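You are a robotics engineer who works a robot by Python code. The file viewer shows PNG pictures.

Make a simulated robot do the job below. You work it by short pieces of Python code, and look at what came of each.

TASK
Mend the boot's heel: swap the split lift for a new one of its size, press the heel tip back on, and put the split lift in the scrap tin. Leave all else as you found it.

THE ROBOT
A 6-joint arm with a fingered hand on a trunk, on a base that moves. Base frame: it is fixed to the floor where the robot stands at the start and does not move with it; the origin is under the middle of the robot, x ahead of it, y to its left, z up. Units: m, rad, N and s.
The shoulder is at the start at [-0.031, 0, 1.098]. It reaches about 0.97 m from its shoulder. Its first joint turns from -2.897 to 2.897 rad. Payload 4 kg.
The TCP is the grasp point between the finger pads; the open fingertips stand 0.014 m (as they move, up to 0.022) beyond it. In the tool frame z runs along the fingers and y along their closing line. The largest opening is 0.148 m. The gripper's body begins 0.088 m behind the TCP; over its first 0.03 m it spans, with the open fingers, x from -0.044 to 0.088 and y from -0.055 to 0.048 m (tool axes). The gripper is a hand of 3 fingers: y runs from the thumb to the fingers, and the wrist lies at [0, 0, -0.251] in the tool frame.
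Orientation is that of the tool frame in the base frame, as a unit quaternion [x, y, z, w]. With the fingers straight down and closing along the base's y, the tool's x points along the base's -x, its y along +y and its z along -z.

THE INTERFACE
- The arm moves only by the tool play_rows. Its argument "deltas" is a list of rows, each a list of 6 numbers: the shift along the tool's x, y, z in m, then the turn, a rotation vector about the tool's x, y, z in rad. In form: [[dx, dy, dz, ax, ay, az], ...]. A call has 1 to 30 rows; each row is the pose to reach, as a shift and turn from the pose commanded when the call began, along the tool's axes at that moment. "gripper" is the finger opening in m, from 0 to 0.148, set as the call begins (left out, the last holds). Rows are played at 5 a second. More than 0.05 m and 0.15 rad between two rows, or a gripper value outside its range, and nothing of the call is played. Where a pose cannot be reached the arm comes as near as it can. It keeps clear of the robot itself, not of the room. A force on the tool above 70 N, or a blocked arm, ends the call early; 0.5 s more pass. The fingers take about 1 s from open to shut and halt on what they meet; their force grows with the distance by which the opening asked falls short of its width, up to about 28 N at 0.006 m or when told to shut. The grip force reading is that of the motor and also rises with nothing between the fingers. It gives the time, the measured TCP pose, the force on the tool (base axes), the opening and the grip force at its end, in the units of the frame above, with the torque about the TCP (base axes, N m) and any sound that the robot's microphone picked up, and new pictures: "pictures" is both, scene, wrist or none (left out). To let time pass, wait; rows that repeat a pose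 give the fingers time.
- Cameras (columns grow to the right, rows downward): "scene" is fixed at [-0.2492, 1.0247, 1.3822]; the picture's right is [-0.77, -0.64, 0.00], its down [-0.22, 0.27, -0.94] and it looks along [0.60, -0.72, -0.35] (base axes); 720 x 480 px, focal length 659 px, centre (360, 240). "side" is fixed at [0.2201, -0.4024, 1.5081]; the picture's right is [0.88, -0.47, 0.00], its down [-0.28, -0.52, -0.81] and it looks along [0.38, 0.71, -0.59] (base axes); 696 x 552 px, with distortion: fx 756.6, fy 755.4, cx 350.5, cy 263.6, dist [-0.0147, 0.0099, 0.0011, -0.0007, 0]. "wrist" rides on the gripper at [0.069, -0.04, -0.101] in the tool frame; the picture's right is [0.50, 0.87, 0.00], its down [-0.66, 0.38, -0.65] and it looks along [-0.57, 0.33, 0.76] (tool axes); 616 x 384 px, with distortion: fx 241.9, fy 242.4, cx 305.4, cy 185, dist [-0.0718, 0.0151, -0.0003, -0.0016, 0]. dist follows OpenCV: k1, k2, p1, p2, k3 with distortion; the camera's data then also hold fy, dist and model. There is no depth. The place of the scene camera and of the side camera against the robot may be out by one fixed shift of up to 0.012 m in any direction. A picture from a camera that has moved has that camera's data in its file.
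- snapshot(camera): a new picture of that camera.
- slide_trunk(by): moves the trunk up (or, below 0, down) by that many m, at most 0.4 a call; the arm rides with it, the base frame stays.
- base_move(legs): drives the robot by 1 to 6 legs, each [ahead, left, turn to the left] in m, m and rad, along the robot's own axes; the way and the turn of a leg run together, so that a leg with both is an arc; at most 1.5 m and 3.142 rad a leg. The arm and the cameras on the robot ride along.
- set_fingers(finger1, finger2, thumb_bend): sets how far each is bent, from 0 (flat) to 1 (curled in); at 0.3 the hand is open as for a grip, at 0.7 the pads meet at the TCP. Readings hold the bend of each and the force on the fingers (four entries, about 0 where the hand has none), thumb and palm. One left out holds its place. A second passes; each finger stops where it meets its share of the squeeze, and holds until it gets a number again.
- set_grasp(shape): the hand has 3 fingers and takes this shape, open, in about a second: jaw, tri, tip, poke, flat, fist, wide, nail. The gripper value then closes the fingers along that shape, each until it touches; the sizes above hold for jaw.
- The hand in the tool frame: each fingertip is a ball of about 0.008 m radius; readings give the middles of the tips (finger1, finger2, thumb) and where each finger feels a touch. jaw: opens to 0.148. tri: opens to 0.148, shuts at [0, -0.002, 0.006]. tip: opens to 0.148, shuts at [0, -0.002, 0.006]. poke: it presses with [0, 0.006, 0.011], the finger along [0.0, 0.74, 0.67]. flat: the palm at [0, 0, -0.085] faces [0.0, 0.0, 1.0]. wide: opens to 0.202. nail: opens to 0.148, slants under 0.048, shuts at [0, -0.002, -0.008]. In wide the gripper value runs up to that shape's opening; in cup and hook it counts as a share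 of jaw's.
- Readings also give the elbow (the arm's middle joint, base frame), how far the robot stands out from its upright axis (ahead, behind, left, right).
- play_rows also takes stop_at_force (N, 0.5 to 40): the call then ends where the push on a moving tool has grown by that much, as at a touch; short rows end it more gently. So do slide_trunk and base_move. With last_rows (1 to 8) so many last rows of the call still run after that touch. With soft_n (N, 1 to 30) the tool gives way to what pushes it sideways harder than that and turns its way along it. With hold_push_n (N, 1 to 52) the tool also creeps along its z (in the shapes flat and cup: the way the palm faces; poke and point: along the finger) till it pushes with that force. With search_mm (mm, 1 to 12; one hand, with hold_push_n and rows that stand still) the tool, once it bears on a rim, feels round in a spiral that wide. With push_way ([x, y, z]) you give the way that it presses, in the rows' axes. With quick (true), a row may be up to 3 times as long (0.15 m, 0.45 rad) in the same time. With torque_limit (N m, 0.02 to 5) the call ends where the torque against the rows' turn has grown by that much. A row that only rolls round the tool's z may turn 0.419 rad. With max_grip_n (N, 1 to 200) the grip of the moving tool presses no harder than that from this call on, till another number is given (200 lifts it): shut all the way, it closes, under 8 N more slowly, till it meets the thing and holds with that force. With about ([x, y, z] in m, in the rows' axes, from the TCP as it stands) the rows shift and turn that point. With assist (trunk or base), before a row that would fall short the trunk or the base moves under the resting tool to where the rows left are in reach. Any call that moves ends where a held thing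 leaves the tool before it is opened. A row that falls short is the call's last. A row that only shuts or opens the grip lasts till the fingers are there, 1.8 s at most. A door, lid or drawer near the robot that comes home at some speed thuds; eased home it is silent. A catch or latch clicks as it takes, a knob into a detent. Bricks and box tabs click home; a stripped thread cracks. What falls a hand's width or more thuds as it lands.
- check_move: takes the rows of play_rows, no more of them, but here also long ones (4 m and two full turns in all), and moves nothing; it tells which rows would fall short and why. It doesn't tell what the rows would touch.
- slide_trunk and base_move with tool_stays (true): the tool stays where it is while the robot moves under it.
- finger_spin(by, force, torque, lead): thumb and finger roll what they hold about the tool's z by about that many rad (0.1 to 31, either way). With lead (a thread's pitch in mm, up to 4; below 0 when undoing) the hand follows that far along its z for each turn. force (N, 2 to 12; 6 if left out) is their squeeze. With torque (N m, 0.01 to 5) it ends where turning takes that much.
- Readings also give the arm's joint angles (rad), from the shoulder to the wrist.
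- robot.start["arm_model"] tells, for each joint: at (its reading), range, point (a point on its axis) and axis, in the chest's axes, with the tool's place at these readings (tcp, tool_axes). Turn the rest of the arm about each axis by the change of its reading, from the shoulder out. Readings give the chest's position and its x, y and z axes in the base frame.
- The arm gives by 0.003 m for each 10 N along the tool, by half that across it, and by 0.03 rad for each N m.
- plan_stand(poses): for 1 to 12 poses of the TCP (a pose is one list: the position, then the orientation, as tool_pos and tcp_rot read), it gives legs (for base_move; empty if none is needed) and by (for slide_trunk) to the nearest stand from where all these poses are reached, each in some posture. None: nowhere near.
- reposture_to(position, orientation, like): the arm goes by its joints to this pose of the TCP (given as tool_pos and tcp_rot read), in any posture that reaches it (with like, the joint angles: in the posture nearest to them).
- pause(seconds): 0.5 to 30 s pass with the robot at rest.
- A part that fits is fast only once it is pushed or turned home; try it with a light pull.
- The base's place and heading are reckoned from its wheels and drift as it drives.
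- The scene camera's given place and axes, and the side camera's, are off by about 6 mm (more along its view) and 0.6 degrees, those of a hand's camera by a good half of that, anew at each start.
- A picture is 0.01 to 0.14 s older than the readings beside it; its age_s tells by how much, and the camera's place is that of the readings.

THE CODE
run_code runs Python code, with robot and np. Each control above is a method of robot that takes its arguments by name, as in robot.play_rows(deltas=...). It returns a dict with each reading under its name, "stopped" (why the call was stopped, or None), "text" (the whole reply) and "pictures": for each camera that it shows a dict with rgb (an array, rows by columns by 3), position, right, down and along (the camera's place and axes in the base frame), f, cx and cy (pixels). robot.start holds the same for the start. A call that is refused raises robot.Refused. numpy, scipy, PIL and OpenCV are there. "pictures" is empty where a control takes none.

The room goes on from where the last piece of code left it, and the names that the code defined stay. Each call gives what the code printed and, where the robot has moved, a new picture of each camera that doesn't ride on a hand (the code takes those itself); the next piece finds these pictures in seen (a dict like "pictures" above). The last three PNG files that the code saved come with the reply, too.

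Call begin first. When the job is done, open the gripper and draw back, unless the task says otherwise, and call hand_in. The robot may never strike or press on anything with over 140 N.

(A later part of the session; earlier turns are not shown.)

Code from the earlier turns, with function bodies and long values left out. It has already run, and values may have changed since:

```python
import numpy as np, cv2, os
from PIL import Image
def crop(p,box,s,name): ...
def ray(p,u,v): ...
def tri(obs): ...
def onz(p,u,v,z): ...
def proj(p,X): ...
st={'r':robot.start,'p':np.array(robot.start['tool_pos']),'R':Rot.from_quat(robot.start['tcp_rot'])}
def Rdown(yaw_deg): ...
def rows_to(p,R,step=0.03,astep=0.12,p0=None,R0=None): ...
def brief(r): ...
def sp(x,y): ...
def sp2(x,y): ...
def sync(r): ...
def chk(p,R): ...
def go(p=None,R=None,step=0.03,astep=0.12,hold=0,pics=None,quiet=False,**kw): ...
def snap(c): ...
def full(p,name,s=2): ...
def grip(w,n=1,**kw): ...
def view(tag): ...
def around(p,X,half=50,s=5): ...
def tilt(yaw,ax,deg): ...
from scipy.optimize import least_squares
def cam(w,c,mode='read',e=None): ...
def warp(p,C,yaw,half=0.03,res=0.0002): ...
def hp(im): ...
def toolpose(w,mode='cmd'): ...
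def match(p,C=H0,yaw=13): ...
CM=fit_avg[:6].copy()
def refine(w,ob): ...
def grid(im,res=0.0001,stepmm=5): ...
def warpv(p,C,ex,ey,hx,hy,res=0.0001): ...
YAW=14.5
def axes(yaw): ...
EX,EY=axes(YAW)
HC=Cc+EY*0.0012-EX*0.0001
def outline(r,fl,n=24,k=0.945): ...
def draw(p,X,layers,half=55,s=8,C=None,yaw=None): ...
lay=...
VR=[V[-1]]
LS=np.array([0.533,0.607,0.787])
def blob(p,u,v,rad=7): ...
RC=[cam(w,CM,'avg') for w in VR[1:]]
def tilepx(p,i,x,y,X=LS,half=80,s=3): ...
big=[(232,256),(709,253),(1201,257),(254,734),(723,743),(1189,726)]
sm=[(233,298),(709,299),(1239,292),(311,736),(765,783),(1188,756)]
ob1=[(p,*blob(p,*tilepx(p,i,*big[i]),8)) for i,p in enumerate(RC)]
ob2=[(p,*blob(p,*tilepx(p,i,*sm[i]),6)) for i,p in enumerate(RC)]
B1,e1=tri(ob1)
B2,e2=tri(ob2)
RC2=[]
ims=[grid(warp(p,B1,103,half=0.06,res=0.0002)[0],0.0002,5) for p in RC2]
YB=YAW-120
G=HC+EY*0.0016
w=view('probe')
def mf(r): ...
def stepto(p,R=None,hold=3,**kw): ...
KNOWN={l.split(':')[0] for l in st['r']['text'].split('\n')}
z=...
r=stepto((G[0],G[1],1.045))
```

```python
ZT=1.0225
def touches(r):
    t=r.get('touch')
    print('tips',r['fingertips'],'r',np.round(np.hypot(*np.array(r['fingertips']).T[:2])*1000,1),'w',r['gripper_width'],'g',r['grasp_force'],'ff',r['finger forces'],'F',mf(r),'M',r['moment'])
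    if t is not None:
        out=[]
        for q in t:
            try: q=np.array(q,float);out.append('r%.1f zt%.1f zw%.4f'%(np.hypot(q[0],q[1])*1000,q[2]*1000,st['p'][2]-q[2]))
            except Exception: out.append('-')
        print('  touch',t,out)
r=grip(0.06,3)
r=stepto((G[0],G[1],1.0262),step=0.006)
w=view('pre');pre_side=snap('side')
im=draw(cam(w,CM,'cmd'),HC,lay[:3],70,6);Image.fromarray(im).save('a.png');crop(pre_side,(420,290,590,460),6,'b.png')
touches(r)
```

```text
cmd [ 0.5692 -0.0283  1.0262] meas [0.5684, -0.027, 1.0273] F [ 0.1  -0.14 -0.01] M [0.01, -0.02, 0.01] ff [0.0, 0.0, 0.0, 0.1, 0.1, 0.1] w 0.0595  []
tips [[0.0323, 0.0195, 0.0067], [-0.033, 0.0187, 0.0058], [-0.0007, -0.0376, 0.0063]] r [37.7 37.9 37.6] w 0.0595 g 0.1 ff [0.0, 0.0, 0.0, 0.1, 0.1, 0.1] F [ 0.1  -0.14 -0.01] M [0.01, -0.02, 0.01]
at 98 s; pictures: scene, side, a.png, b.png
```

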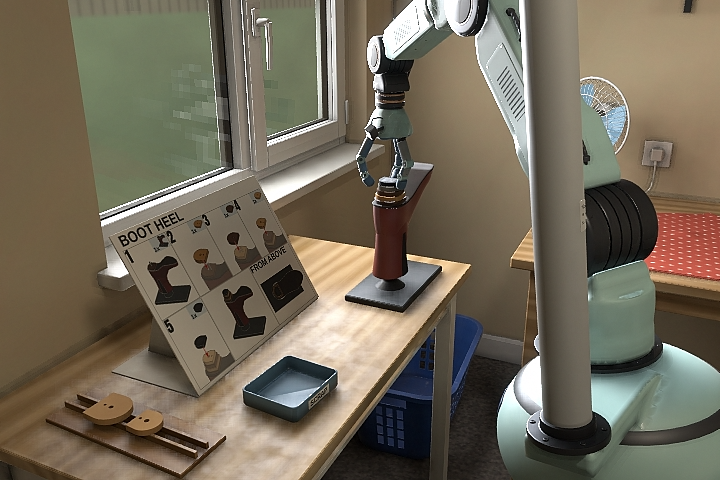

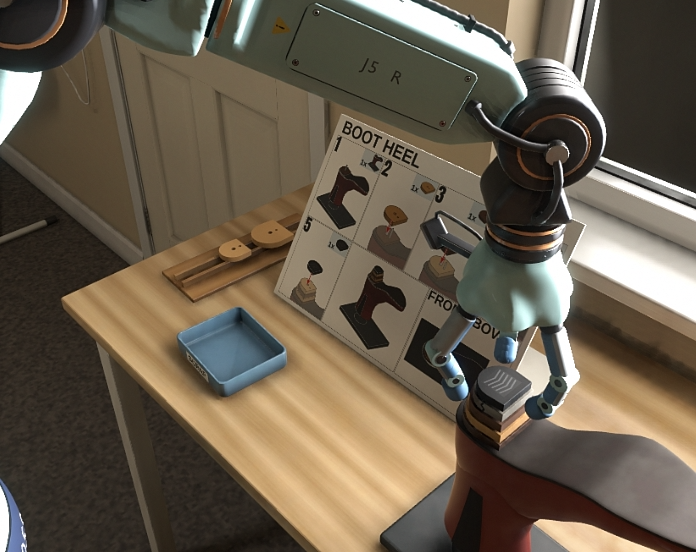

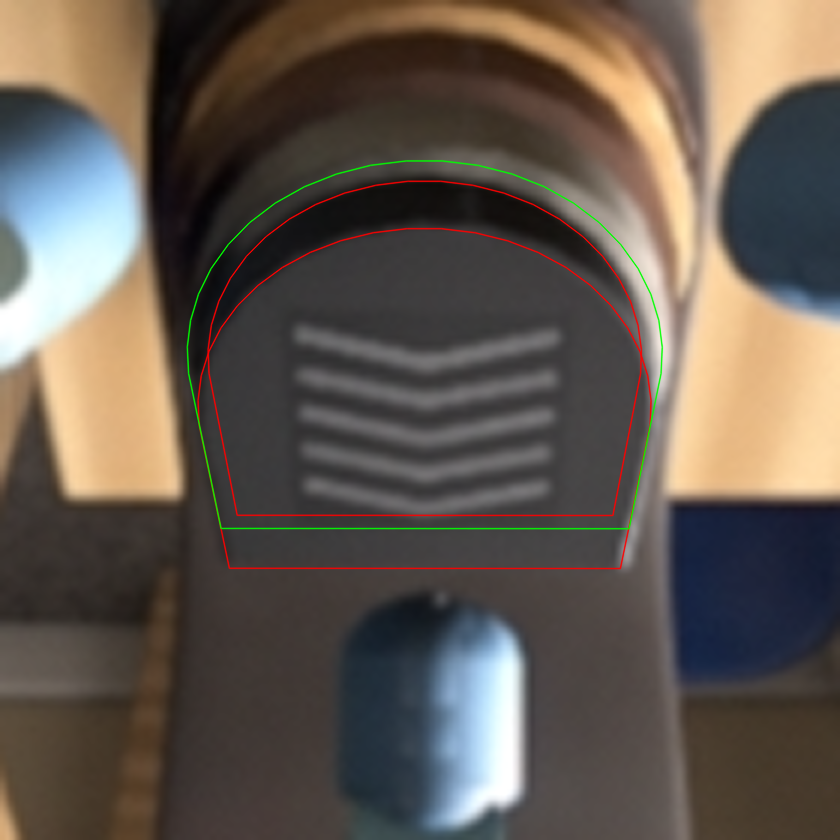

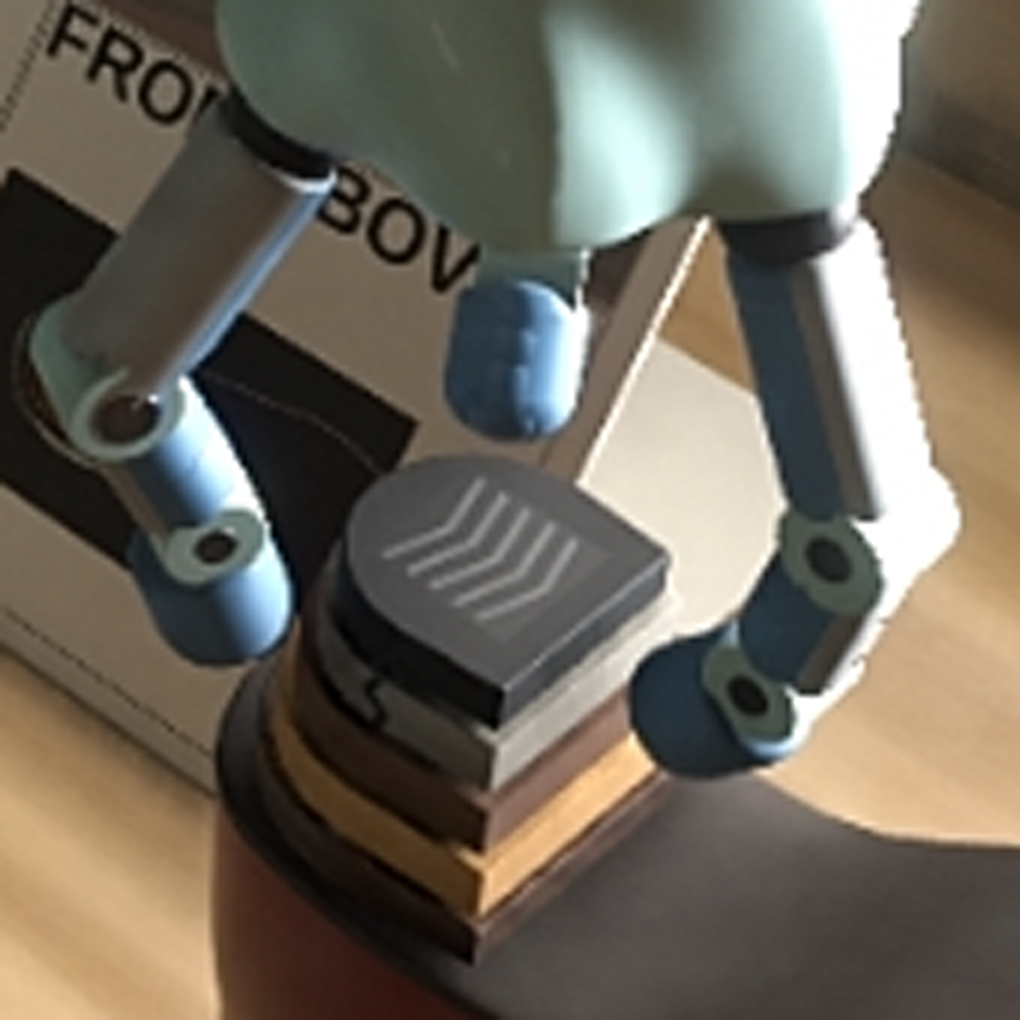

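```python
r=grip(0.048,3);touches(r)
r=grip(0.0,6,max_grip_n=4);touches(r)
w=view('grip');im=draw(cam(w,CM,'cmd'),HC,[],70,6);Image.fromarray(im).save('a.png');crop(snap('side'),(440,320,570,450),7,'b.png')
```

```text
tips [[0.0278, 0.0156, 0.0064], [-0.0279, 0.0167, 0.0054], [0.0, -0.0314, 0.0055]] r [31.9 32.5 31.4] w 0.0463 g 0.0 ff [0.1, 0.0, 0.0, 0.0, 0.1, 0.1] F [-0.08 -0.23  0.05] M [0.0, 0.01, 0.0]
tips [[0.0227, 0.0131, 0.0057], [-0.0239, 0.0137, 0.0062], [-0.0002, -0.0264, 0.0065]] r [26.2 27.5 26.4] w 0.0364 g 3.9 ff [4.1, 4.3, 0.1, 0.0, 4.8, 0.1] F [-0.22  0.34  0.17] M [0.02, -0.01, -0.01]
  touch [[0.0188, 0.0105, 0.0061], [-0.0174, 0.0117, 0.0065], [-0.0012, -0.0216, 0.006]] ['r21.5 zt6.1 zw1.0201', 'r21.0 zt6.5 zw1.0197', 'r21.6 zt6.0 zw1.0202']
at 102 s; pictures: scene, side, a.png, b.png
```

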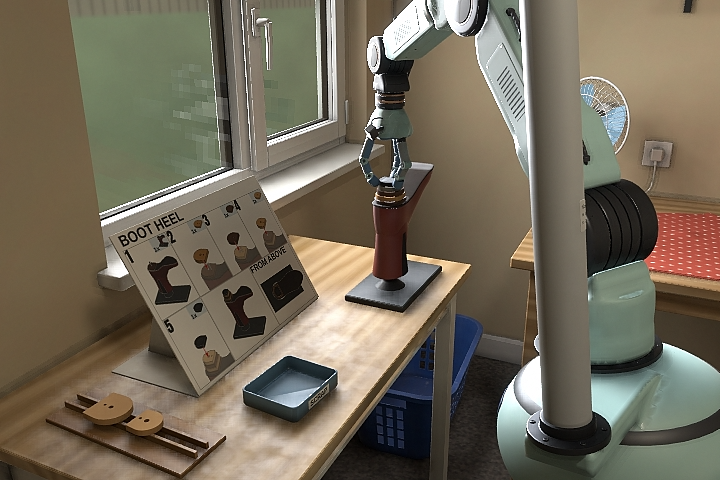

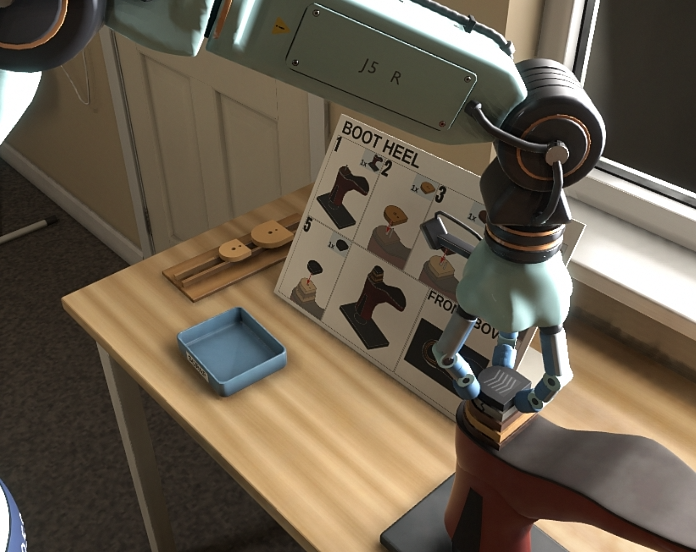

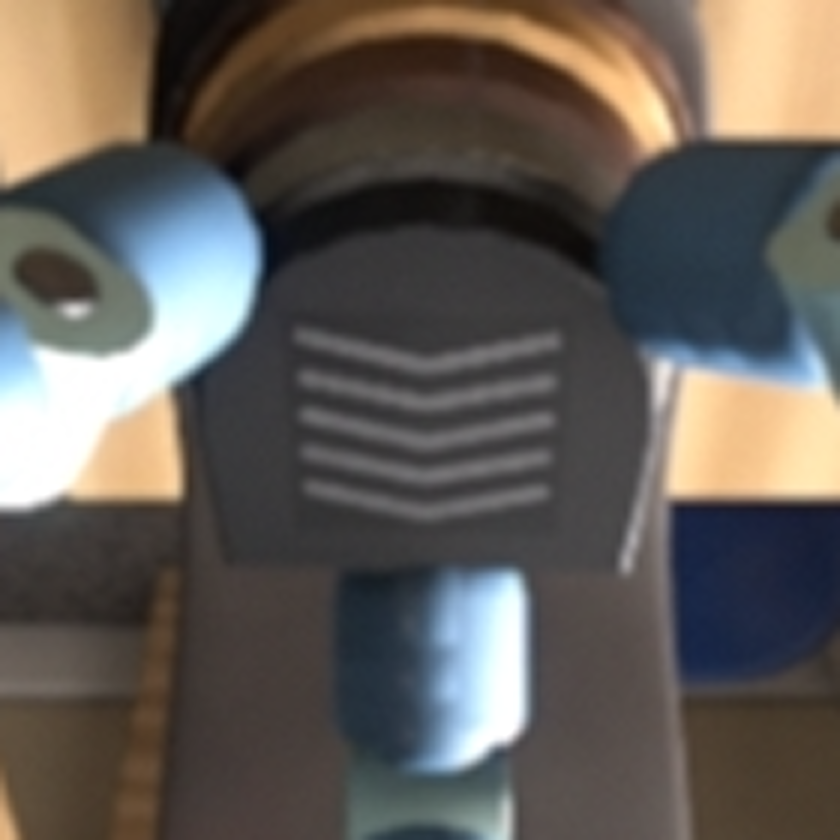

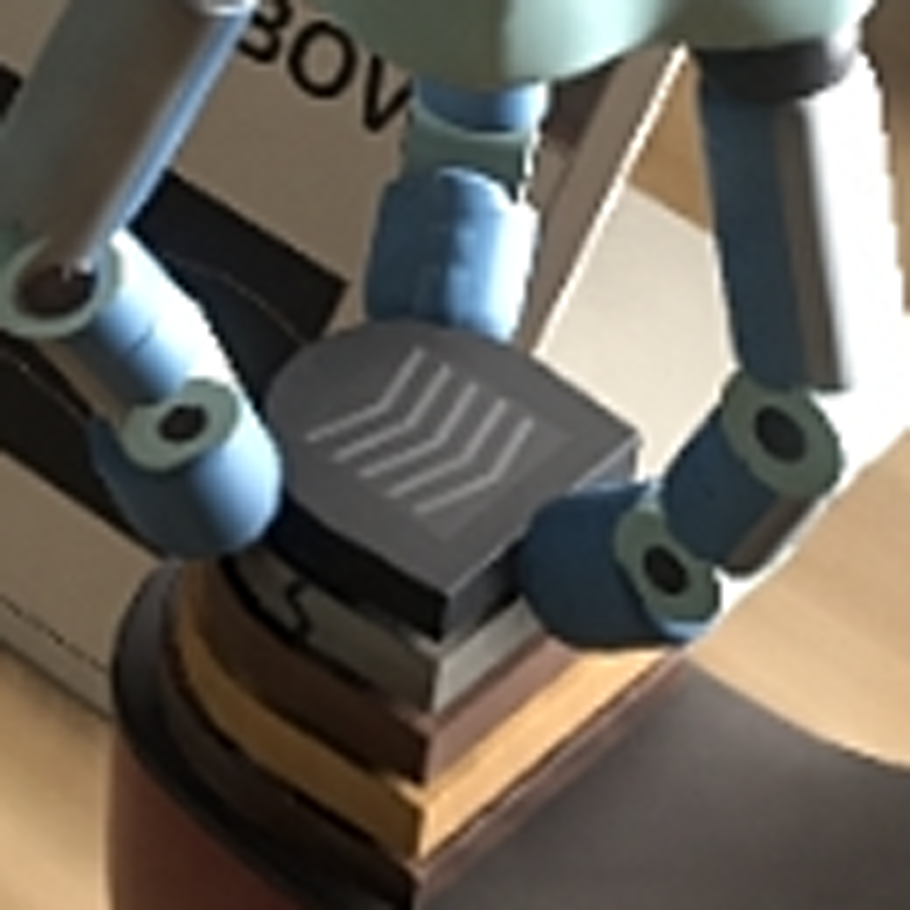

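```python
r=grip(0.0,5,max_grip_n=16);touches(r)
ZG=1.0262
for dz in [0.001,0.002,0.003,0.004]:
    r=stepto((G[0],G[1],ZG+dz));touches(r)
w=view('pull');im=draw(cam(w,CM,'cmd'),HC,[],70,6);Image.fromarray(im).save('a.png');crop(snap('side'),(440,320,570,450),7,'b.png')
```

```text
tips [[0.0226, 0.0134, 0.0047], [-0.0233, 0.0131, 0.0055], [-0.0002, -0.0264, 0.0065]] r [26.3 26.7 26.4] w 0.0366 g 16.1 ff [13.3, 14.0, 0.1, 0.1, 14.7, 0.0] F [-0.78  0.68  0.  ] M [0.01, 0.04, -0.02]
  touch [[0.0181, 0.0109, 0.0051], [-0.018, 0.011, 0.0069], [-0.0004, -0.0216, 0.0057]] ['r21.1 zt5.1 zw1.0211', 'r21.1 zt6.9 zw1.0193', 'r21.6 zt5.7 zw1.0205']
cmd [ 0.5692 -0.0283  1.0272] meas [0.5682, -0.029, 1.026] F [-0.05  1.23 -2.12] M [0.06, 0.02, -0.02] ff [14.4, 13.7, 0.1, 0.0, 14.3, 0.1] w 0.0366  ['touch: [[0.0183, 0.0107, 0.0055], [-0.0188, 0.0108, 0.0067], [-0.0013, -0.0197, 0.0063]]']
tips [[0.0237, 0.0126, 0.0054], [-0.0233, 0.0131, 0.0055], [0.0002, -0.025, 0.0056]] r [26.8 26.7 25. ] w 0.0366 g 16.4 ff [14.4, 13.7, 0.1, 0.0, 14.3, 0.1] F [-0.05  1.23 -2.12] M [0.06, 0.02, -0.02]
  touch [[0.0183, 0.0107, 0.0055], [-0.0188, 0.0108, 0.0067], [-0.0013, -0.0197, 0.0063]] ['r21.2 zt5.5 zw1.0217', 'r21.7 zt6.7 zw1.0205', 'r19.7 zt6.3 zw1.0209']
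cmd [ 0.5692 -0.0283  1.0282] meas [0.5682, -0.0272, 1.0261] F [-0.37  1.34 -4.76] M [0.03, 0.01, -0.02] ff [12.9, 13.5, 0.0, 0.0, 14.6, 0.0] w 0.0361  ['touch: [[0.0176, 0.0101, 0.0061], [-0.0188, 0.0111, 0.0061], [-0.0007, -0.0195, 0.0064]]']
tips [[0.0217, 0.0124, 0.0051], [-0.0234, 0.0132, 0.0056], [0.0002, -0.025, 0.0056]] r [25.  26.9 25. ] w 0.0361 g 16.2 ff [12.9, 13.5, 0.0, 0.0, 14.6, 0.0] F [-0.37  1.34 -4.76] M [0.03, 0.01, -0.02]
  touch [[0.0176, 0.0101, 0.0061], [-0.0188, 0.0111, 0.0061], [-0.0007, -0.0195, 0.0064]] ['r20.3 zt6.1 zw1.0221', 'r21.8 zt6.1 zw1.0221', 'r19.5 zt6.4 zw1.0218']
cmd [ 0.5692 -0.0283  1.0292] meas [0.5684, -0.0271, 1.0265] F [-1.38  1.57 -7.62] M [0.07, 0.05, 0.03] ff [12.7, 13.5, 0.1, 0.1, 14.9, 0.0] w 0.0362  ['touch: [[0.017, 0.0112, 0.006], [-0.0195, 0.0103, 0.0059], [-0.0018, -0.0209, 0.0049]]']
tips [[0.0217, 0.0124, 0.0051], [-0.0234, 0.0132, 0.0056], [0.0002, -0.025, 0.0056]] r [25.  26.9 25. ] w 0.0362 g 16.4 ff [12.7, 13.5, 0.1, 0.1, 14.9, 0.0] F [-1.38  1.57 -7.62] M [0.07, 0.05, 0.03]
  touch [[0.017, 0.0112, 0.006], [-0.0195, 0.0103, 0.0059], [-0.0018, -0.0209, 0.0049]] ['r20.4 zt6.0 zw1.0232', 'r22.1 zt5.9 zw1.0233', 'r21.0 zt4.9 zw1.0243']
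cmd [ 0.5692 -0.0283  1.0302] meas [0.5695, -0.0283, 1.0276] F [-1.17  1.99 -8.31] M [0.03, 0.05, 0.01] ff [13.5, 13.7, 0.0, 0.0, 14.8, 0.1] w 0.0359  ['touch: [[0.0177, 0.0111, 0.0066], [-0.0178, 0.0114, 0.0065], [-0.0004, -0.0213, 0.0058]]']
tips [[0.0222, 0.0126, 0.0061], [-0.0234, 0.0132, 0.0056], [0.0002, -0.025, 0.0056]] r [25.5 26.9 25. ] w 0.0359 g 16.0 ff [13.5, 13.7, 0.0, 0.0, 14.8, 0.1] F [-1.17  1.99 -8.31] M [0.03, 0.05, 0.01]
  touch [[0.0177, 0.0111, 0.0066], [-0.0178, 0.0114, 0.0065], [-0.0004, -0.0213, 0.0058]] ['r20.9 zt6.6 zw1.0236', 'r21.1 zt6.5 zw1.0237', 'r21.3 zt5.8 zw1.0244']
at 107 s; pictures: scene, side, a.png, b.png
```

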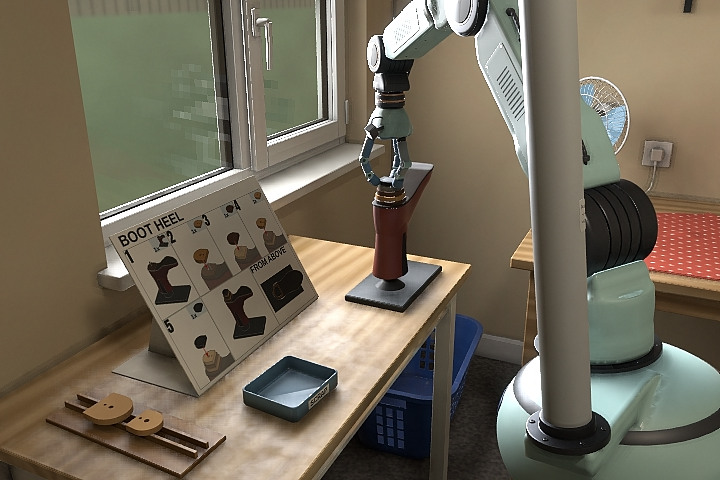

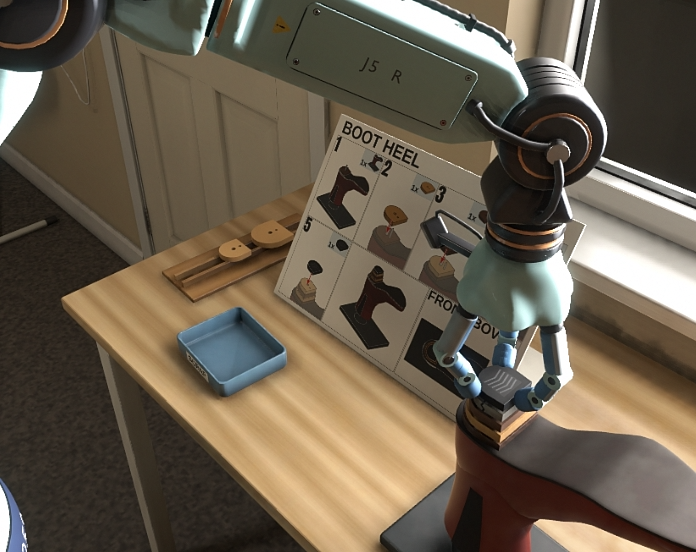

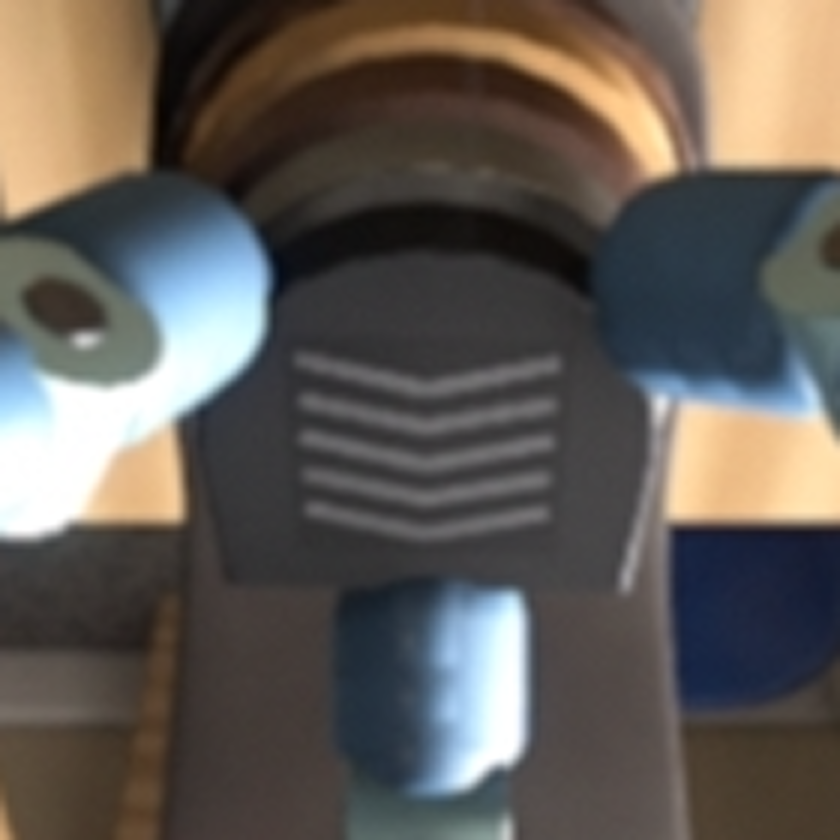

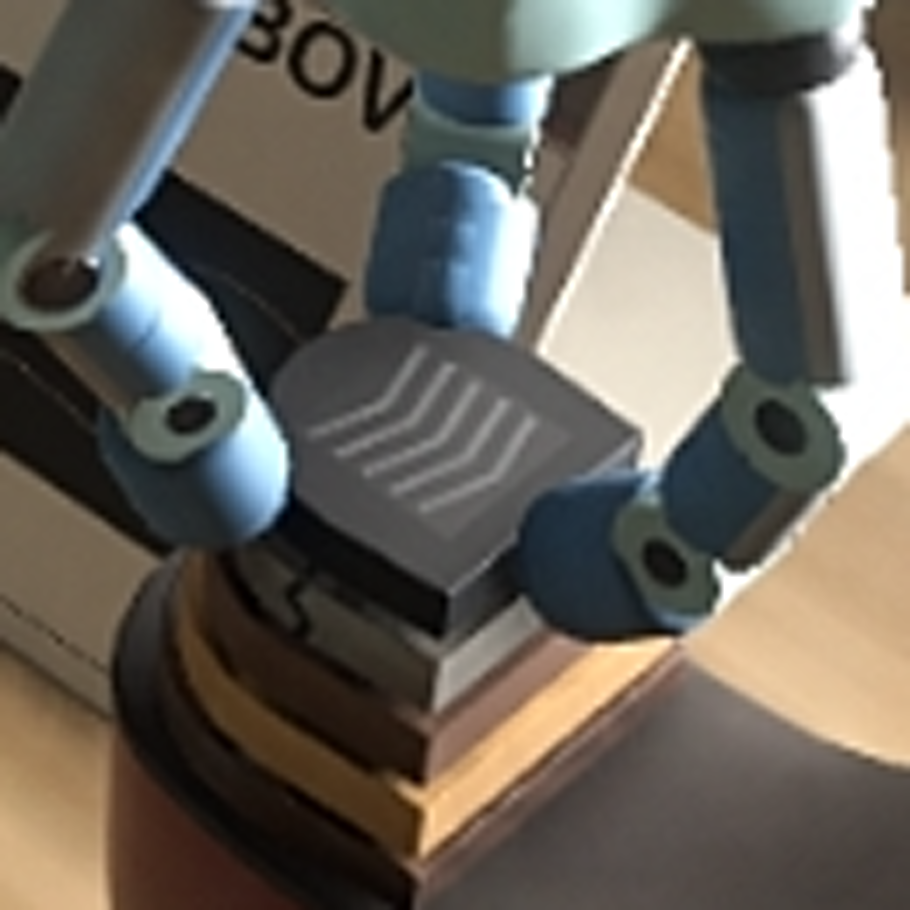

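```python
r=stepto((G[0],G[1],ZG+0.0012))
r=grip(0.046,3,max_grip_n=4)
PR=[]
def fingerpos(w):
    # horizontal image shift of thumb / finger1 joint dots
    g=w['rgb'].astype(np.float32).mean(2);return g
for z in [1.028,1.0265,1.025,1.0235,1.022,1.0205]:
    r=grip(0.048,2)
    go((G[0],G[1],z),hold=2,quiet=True)
    r=grip(0.0,6,max_grip_n=4);print('z',z,r['tool_pos']);touches(r)
    w=view('prof%.4f'%z);PR.append((z,w,snap('side')))
r=grip(0.05,3)
Image.fromarray(np.vstack([np.hstack([cv2.resize(w['rgb'][110:230,230:385],None,fx=3.5,fy=3.5,interpolation=cv2.INTER_CUBIC) for z,w,s in PR[k:k+3]]) for k in (0,3)])).save('a.png')
Image.fromarray(np.vstack([np.hstack([cv2.resize(s['rgb'][340:440,450:560],None,fx=5,fy=5,interpolation=cv2.INTER_CUBIC) for z,w,s in PR[k:k+3]]) for k in (0,3)])).save('b.png')
```

```text
cmd [ 0.5692 -0.0283  1.0274] meas [0.5694, -0.0283, 1.0272] F [-0.98  1.9  -4.48] M [0.04, 0.03, 0.03] ff [14.1, 14.1, 0.0, 0.0, 15.2, 0.1] w 0.0359  ['touch: [[0.0186, 0.0112, 0.0054], [-0.0186, 0.0105, 0.0056], [-0.0008, -0.0214, 0.0059]]']
z 1.028 [0.568, -0.0296, 1.0277]
tips [[0.0249, 0.0137, 0.0066], [-0.0231, 0.013, 0.0051], [0.0, -0.0259, 0.0054]] r [28.4 26.5 25.9] w 0.0377 g 3.3 ff [3.6, 4.1, 0.0, 0.0, 3.6, 0.1] F [-0.04  0.12  0.09] M [-0.04, 0.03, -0.01]
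  touch [[0.0183, 0.0112, 0.0062], [-0.0183, 0.0103, 0.006], [-0.0012, -0.0202, 0.0058]] ['r21.5 zt6.2 zw1.0218', 'r21.0 zt6.0 zw1.0220', 'r20.2 zt5.8 zw1.0222']
z 1.0265 [0.5683, -0.0289, 1.028]
tips [[0.0245, 0.0143, 0.0066], [-0.0228, 0.0142, 0.0063], [0.0007, -0.027, 0.0055]] r [28.4 26.9 27. ] w 0.0383 g 4.4 ff [3.2, 3.8, 0.0, 0.0, 3.0, 0.0] F [-0.2  -0.09 -0.03] M [-0.02, 0.01, 0.04]
  touch [[0.018, 0.0114, 0.0056], [-0.0178, 0.0108, 0.0062], [-0.0009, -0.0196, 0.0058]] ['r21.3 zt5.6 zw1.0209', 'r20.8 zt6.2 zw1.0203', 'r19.6 zt5.8 zw1.0207']
z 1.025 [0.5684, -0.0296, 1.0252]
tips [[0.0242, 0.0138, 0.0059], [-0.0226, 0.0126, 0.0061], [-0.0001, -0.0273, 0.0062]] r [27.9 25.9 27.3] w 0.0377 g 4.1 ff [3.7, 4.2, 0.0, 0.1, 3.3, 0.2] F [ 0.22 -0.34  0.09] M [0.0, -0.01, -0.02]
  touch [[0.0179, 0.0112, 0.0061], [-0.0182, 0.0098, 0.0062], [-0.0014, -0.0211, 0.0054]] ['r21.1 zt6.1 zw1.0189', 'r20.7 zt6.2 zw1.0188', 'r21.1 zt5.4 zw1.0196']
z 1.0235 [0.5691, -0.0291, 1.0228]
tips [[0.0232, 0.0135, 0.0063], [-0.0243, 0.014, 0.0059], [-0.0007, -0.0252, 0.0058]] r [26.8 28.  25.2] w 0.0386 g 3.9 ff [3.3, 4.1, 0.0, 0.0, 3.1, 0.1] F [ 0.44 -0.18  0.34] M [-0.04, 0.0, -0.02]
  touch [[0.0175, 0.0113, 0.0068], [-0.0186, 0.0103, 0.0067], [-0.0005, -0.0209, 0.0075]] ['r20.8 zt6.8 zw1.0167', 'r21.3 zt6.7 zw1.0168', 'r20.9 zt7.5 zw1.0160']
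z 1.022 [0.5671, -0.0278, 1.0233]
tips [[0.0249, 0.0139, 0.0048], [-0.024, 0.0137, 0.0062], [0.0001, -0.0261, 0.0051]] r [28.5 27.6 26.1] w 0.0404 g 4.9 ff [3.1, 3.9, 0.0, 0.1, 2.6, 0.1] F [ 0.26 -0.53  1.12] M [-0.03, 0.0, 0.02]
  touch [[0.0185, 0.0121, 0.0076], [-0.0184, 0.0102, 0.0085], [-0.0014, -0.0218, 0.0089]] ['r22.1 zt7.6 zw1.0144', 'r21.0 zt8.5 zw1.0135', 'r21.8 zt8.9 zw1.0131']
z 1.0205 [0.5676, -0.0288, 1.0209]
tips [[0.0252, 0.0139, 0.006], [-0.0248, 0.0144, 0.0062], [0.0, -0.0283, 0.0057]] r [28.8 28.7 28.3] w 0.0412 g 3.7 ff [3.2, 3.4, 0.0, 0.0, 3.3, 0.1] F [0.07 0.   0.22] M [0.0, 0.0, -0.02]
  touch [[0.0195, 0.0117, 0.008], [-0.0193, 0.011, 0.0072], [-0.0005, -0.0229, 0.0076]] ['r22.7 zt8.0 zw1.0125', 'r22.2 zt7.2 zw1.0133', 'r22.9 zt7.6 zw1.0129']
at 133 s; pictures: scene, side, a.png, b.png
```

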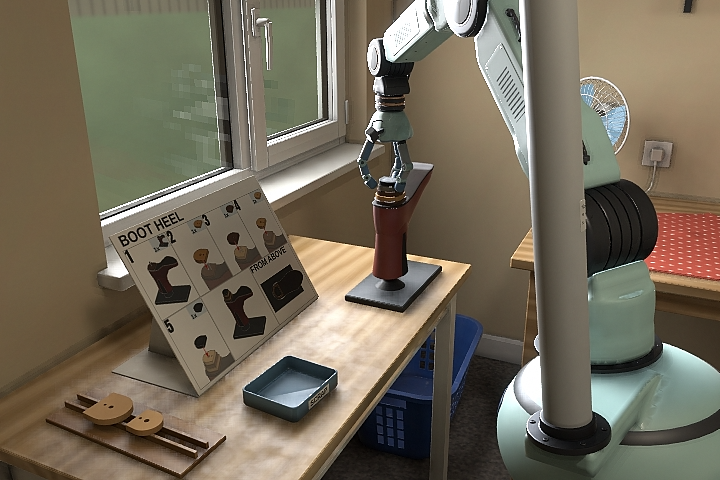

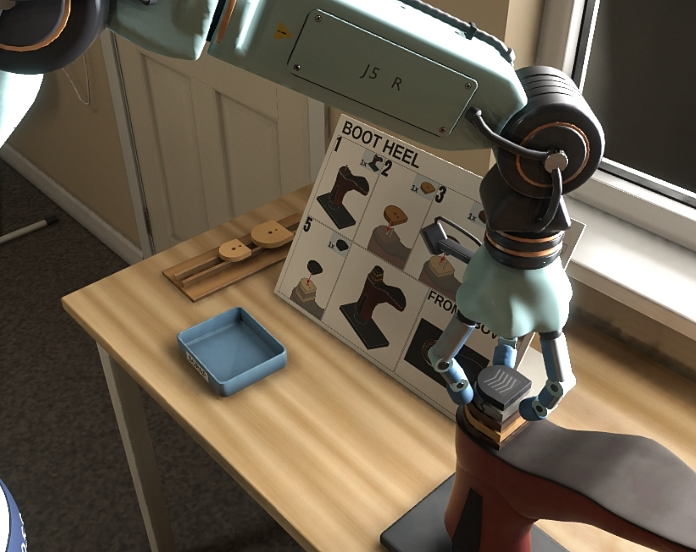

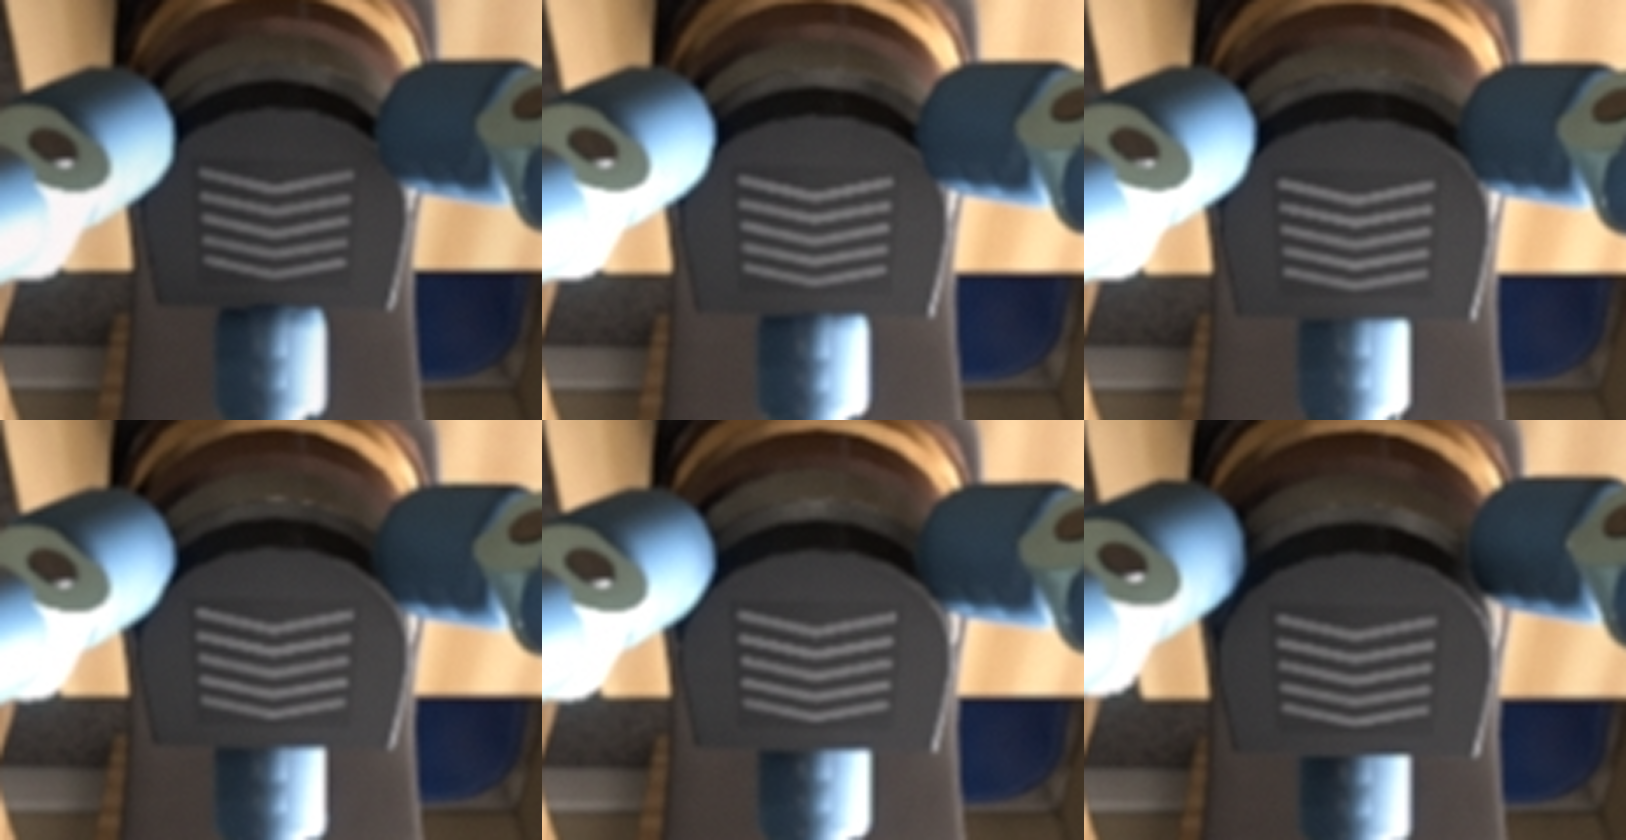

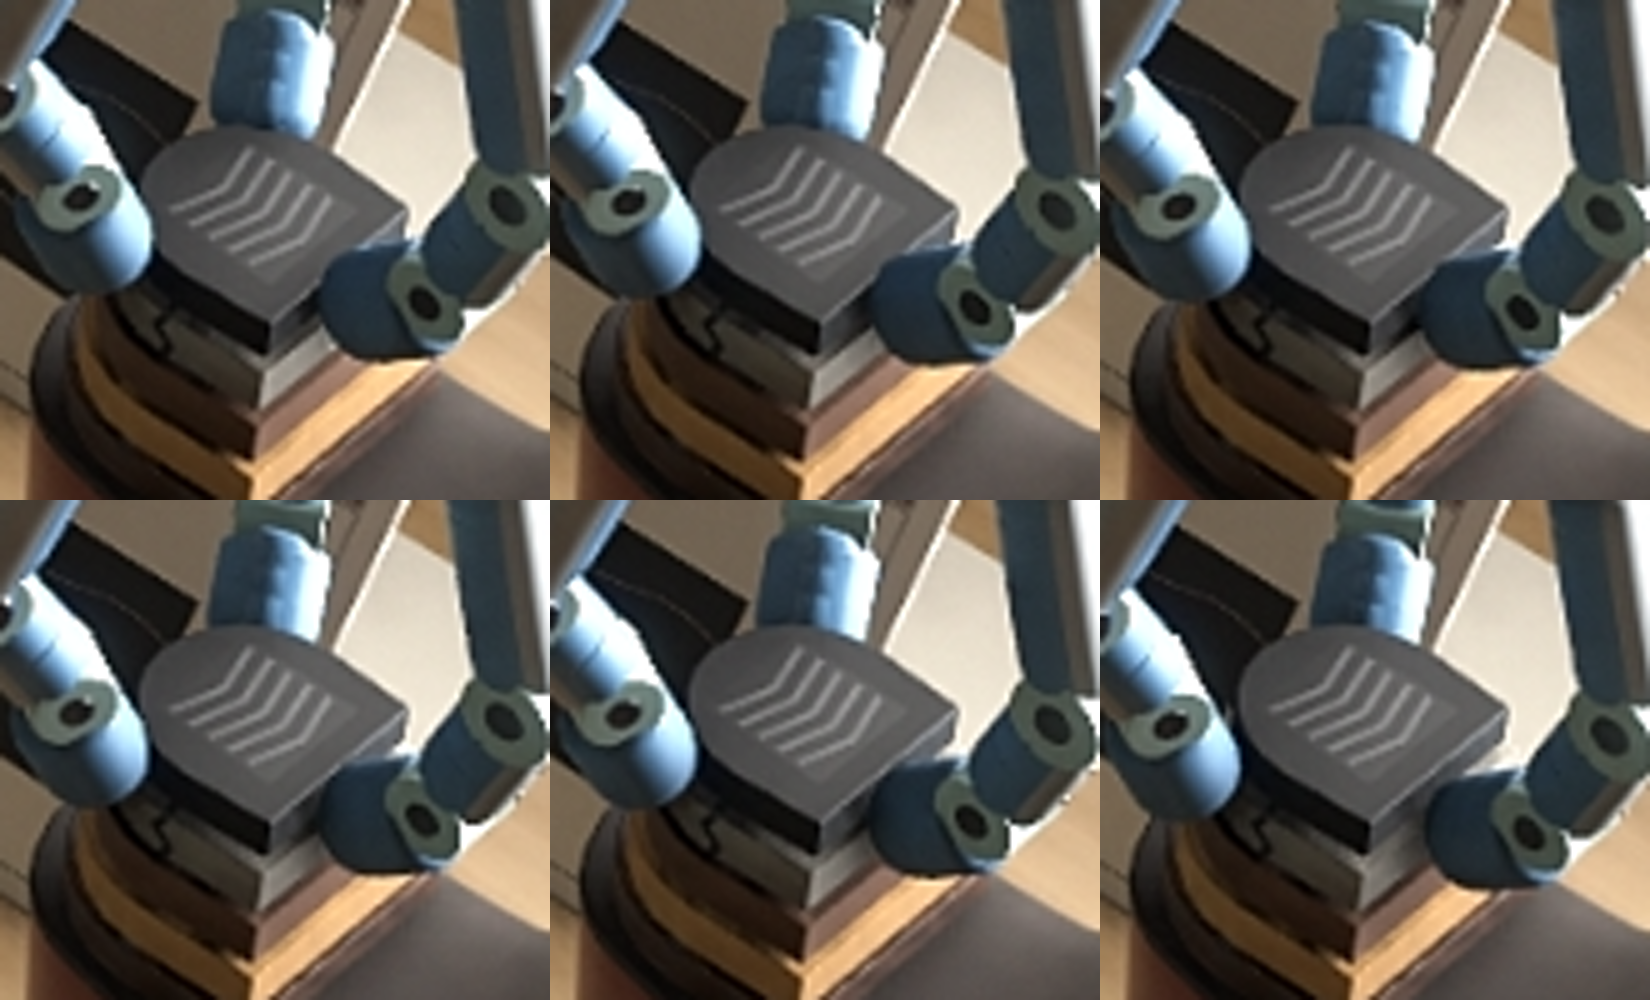

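```python
ZG=1.0247
go((G[0],G[1],ZG+0.003),quiet=True);go((G[0],G[1],ZG),hold=2,quiet=True)
r=grip(0.0,5,max_grip_n=5);touches(r)
r=grip(0.0,4,max_grip_n=26);touches(r)
w0=view('grip2');s0=snap('side')
for dz in [0.003,0.005,0.007]:
    r=stepto((G[0],G[1],ZG+dz),hold=1);
    if mf(r)[2]<-25: break
touches(r)
w=view('pull');s=snap('side')
def pair(name,items):
    Image.fromarray(np.vstack([np.hstack([cv2.resize(w['rgb'][95:235,230:385],None,fx=4,fy=4,interpolation=cv2.INTER_CUBIC)[:, :600] for w,s in items]),np.hstack([cv2.resize(s['rgb'][335:440,445:565],None,fx=5,fy=5,interpolation=cv2.INTER_CUBIC) for w,s in items])])).save(name)
pair('a.png',[(w0,s0),(w,s)])
```

```text
tips [[0.0239, 0.0125, 0.0058], [-0.0234, 0.0148, 0.0066], [0.0003, -0.0257, 0.0048]] r [27.  27.7 25.7] w 0.0391 g 4.8 ff [5.0, 4.7, 0.1, 0.0, 3.4, 0.0] F [ 0.61  0.11 -0.08] M [0.02, -0.05, 0.03]
  touch [[0.0181, 0.0109, 0.0063], [-0.0183, 0.0117, 0.0059], [-0.001, -0.0196, 0.0041]] ['r21.1 zt6.3 zw1.0184', 'r21.7 zt5.9 zw1.0188', 'r19.6 zt4.1 zw1.0206']
tips [[0.0224, 0.0133, 0.0059], [-0.0233, 0.0132, 0.006], [-0.0001, -0.0236, 0.0052]] r [26.1 26.8 23.6] w 0.0378 g 26.1 ff [23.2, 23.1, 0.0, 0.0, 22.3, 0.1] F [ 1.41  1.04 -0.28] M [0.02, -0.05, 0.03]
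  touch [[0.018, 0.011, 0.0049], [-0.0185, 0.011, 0.0067], [-0.0012, -0.0203, 0.0053]] ['r21.1 zt4.9 zw1.0198', 'r21.5 zt6.7 zw1.0180', 'r20.3 zt5.3 zw1.0194']
cmd [ 0.5692 -0.0283  1.0277] meas [0.5673, -0.0281, 1.0254] F [-0.1  0.4 -5.5] M [0.03, 0.03, 0.01] ff [22.5, 23.2, 0.0, 0.1, 22.6, 0.1] w 0.0378  ['touch: [[0.0177, 0.0116, 0.0054], [-0.0198, 0.011, 0.0059], [-0.0014, -0.0199, 0.0051]]']
cmd [ 0.5692 -0.0283  1.0297] meas [0.5697, -0.0281, 1.0258] F [-1.6  1.8 -9.9] M [0.06, 0.04, 0.01] ff [22.1, 23.0, 0.0, 0.0, 23.3, 0.1] w 0.0378  ['touch: [[0.0182, 0.011, 0.0053], [-0.019, 0.0115, 0.0054], [-0.0008, -0.0201, 0.0048]]']
cmd [ 0.5692 -0.0283  1.0317] meas [0.5696, -0.0288, 1.0327] F [-2.6  1.2  2.1] M [0.03, 0.09, 0.0] ff [22.5, 23.4, 0.0, 0.0, 26.2, 0.0] w 0.038  ['touch: [[0.0177, 0.0109, 0.0053], [-0.0192, 0.0117, 0.0048], [-0.0003, -0.0197, 0.0051]]', 'heard: pop']
tips [[0.0224, 0.0133, 0.0059], [-0.0233, 0.0132, 0.006], [-0.0001, -0.0236, 0.0052]] r [26.1 26.8 23.6] w 0.038 g 26.1 ff [22.5, 23.4, 0.0, 0.0, 26.2, 0.0] F [-2.6  1.2  2.1] M [0.03, 0.09, 0.0]
  touch [[0.0177, 0.0109, 0.0053], [-0.0192, 0.0117, 0.0048], [-0.0003, -0.0197, 0.0051]] ['r20.8 zt5.3 zw1.0264', 'r22.5 zt4.8 zw1.0269', 'r19.7 zt5.1 zw1.0266']
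at 139 s; pictures: scene, side, a.png
```

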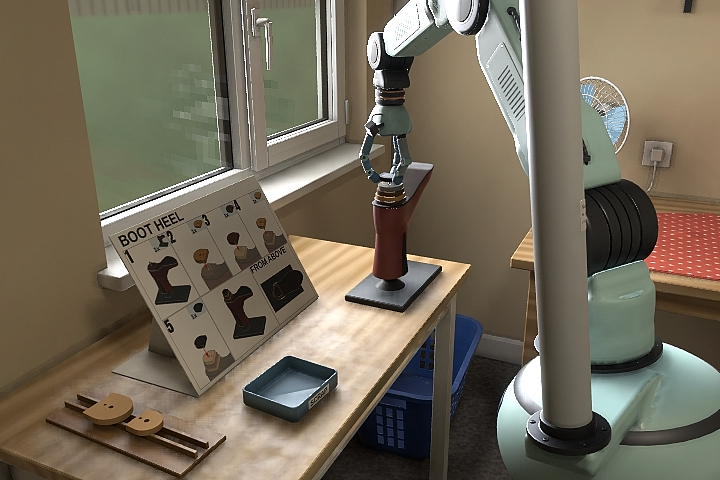

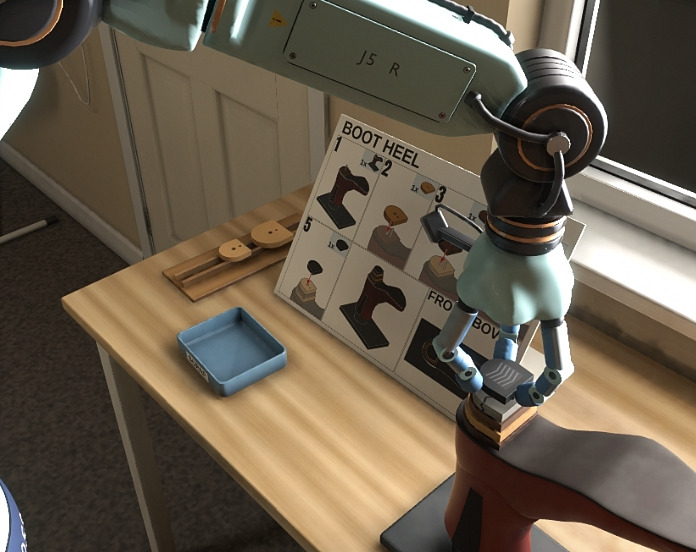

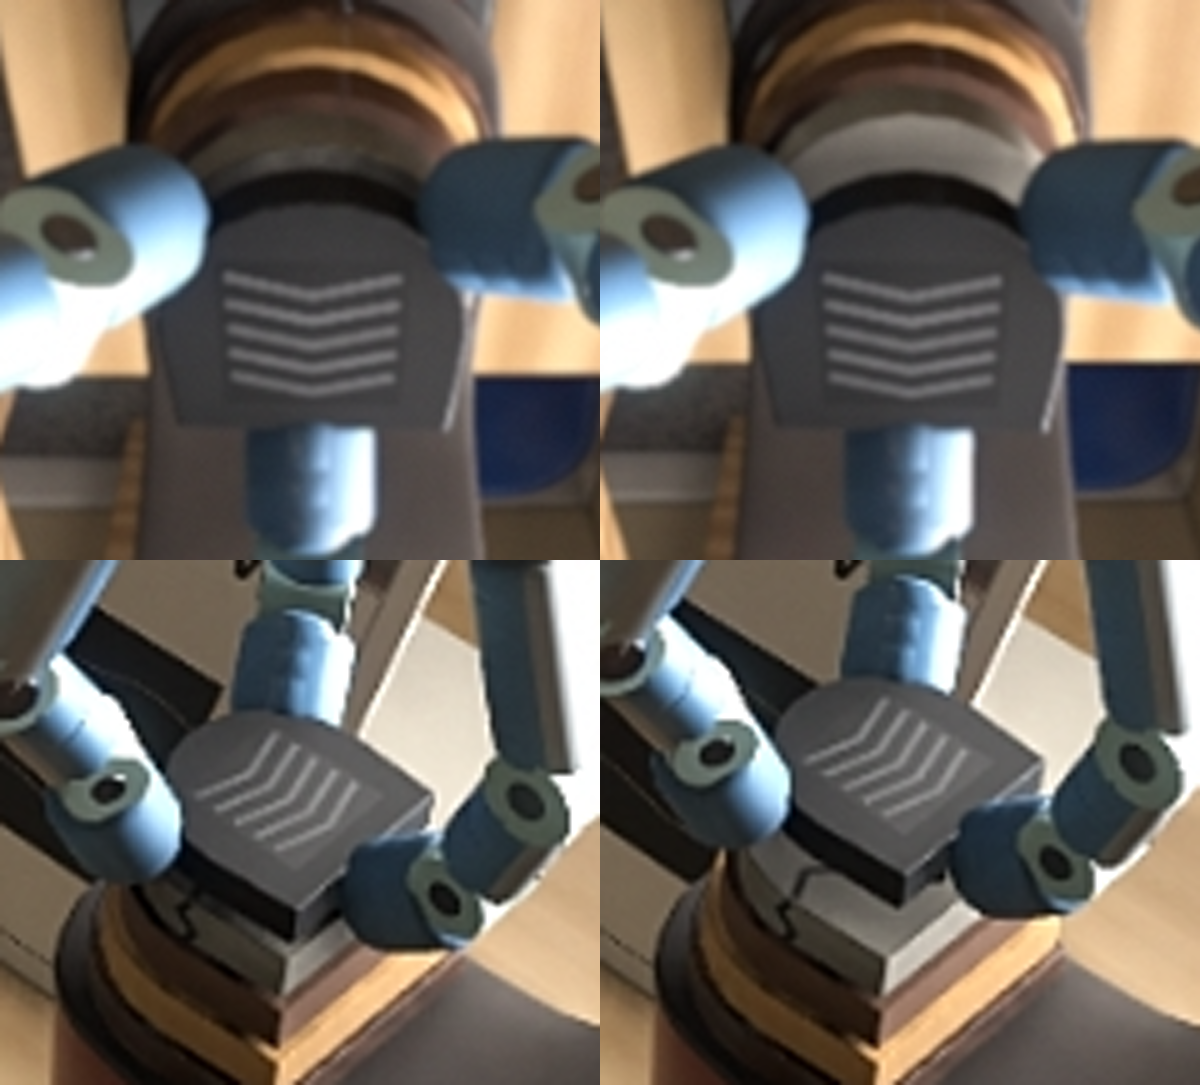

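```python
S_list=[(w,s)]
for dz in [0.010,0.014,0.018,0.024]:
    r=stepto((G[0],G[1],ZG+dz),hold=2,max_grip_n=14)
    S_list.append((view('up'),snap('side')))
r=stepto((G[0],G[1],ZG+0.06),step=0.01,hold=2)
wtip=view('tipheld');s=snap('side');sc=snap('scene')
pair('a.png',S_list[2:5])
crop(s,(440,290,580,450),6,'b.png');crop(sc,(360,130,430,220),10,'c.png')
```

```text
cmd [ 0.5692 -0.0283  1.0347] meas [0.5675, -0.0274, 1.0348] F [-0.15 -0.18 -0.17] M [0.0, 0.02, 0.03] ff [14.2, 16.0, 0.0, 0.0, 12.7, 0.0] w 0.0372  ['touch: [[0.0168, 0.0107, 0.0057], [-0.0183, 0.0113, 0.0054], [-0.0009, -0.02, 0.0054]]']
cmd [ 0.5692 -0.0283  1.0387] meas [0.5684, -0.0275, 1.0388] F [ 0.24 -0.33  0.29] M [0.01, 0.0, 0.0] ff [13.5, 15.4, 0.0, 0.1, 12.5, 0.0] w 0.037  ['touch: [[0.0173, 0.0105, 0.005], [-0.0185, 0.0107, 0.006], [-0.0008, -0.02, 0.0053]]']
cmd [ 0.5692 -0.0283  1.0427] meas [0.5678, -0.0284, 1.0418] F [-0.37 -0.35 -0.14] M [-0.03, 0.0, 0.03] ff [13.6, 15.4, 0.1, 0.0, 12.5, 0.0] w 0.0372  ['touch: [[0.0163, 0.0113, 0.0061], [-0.0193, 0.0103, 0.0063], [-0.0017, -0.0189, 0.0044]]']
cmd [ 0.5692 -0.0283  1.0487] meas [0.568, -0.0272, 1.0481] F [-0.13 -0.41 -0.12] M [0.0, -0.02, -0.02] ff [13.6, 15.3, 0.0, 0.0, 12.5, 0.0] w 0.0372  ['touch: [[0.0179, 0.0115, 0.005], [-0.0191, 0.0105, 0.006], [-0.0012, -0.0203, 0.0042]]']
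cmd [ 0.5692 -0.0283  1.0847] meas [0.5685, -0.0287, 1.0839] F [-0.34 -0.38 -0.12] M [0.02, 0.03, 0.01] ff [13.8, 14.7, 0.0, 0.0, 12.0, 0.0] w 0.0377  ['touch: [[0.0185, 0.0108, 0.0056], [-0.0191, 0.0112, 0.006], [-0.0016, -0.0198, 0.0055]]']
at 144 s; pictures: scene, side, a.png, b.png, c.png
```

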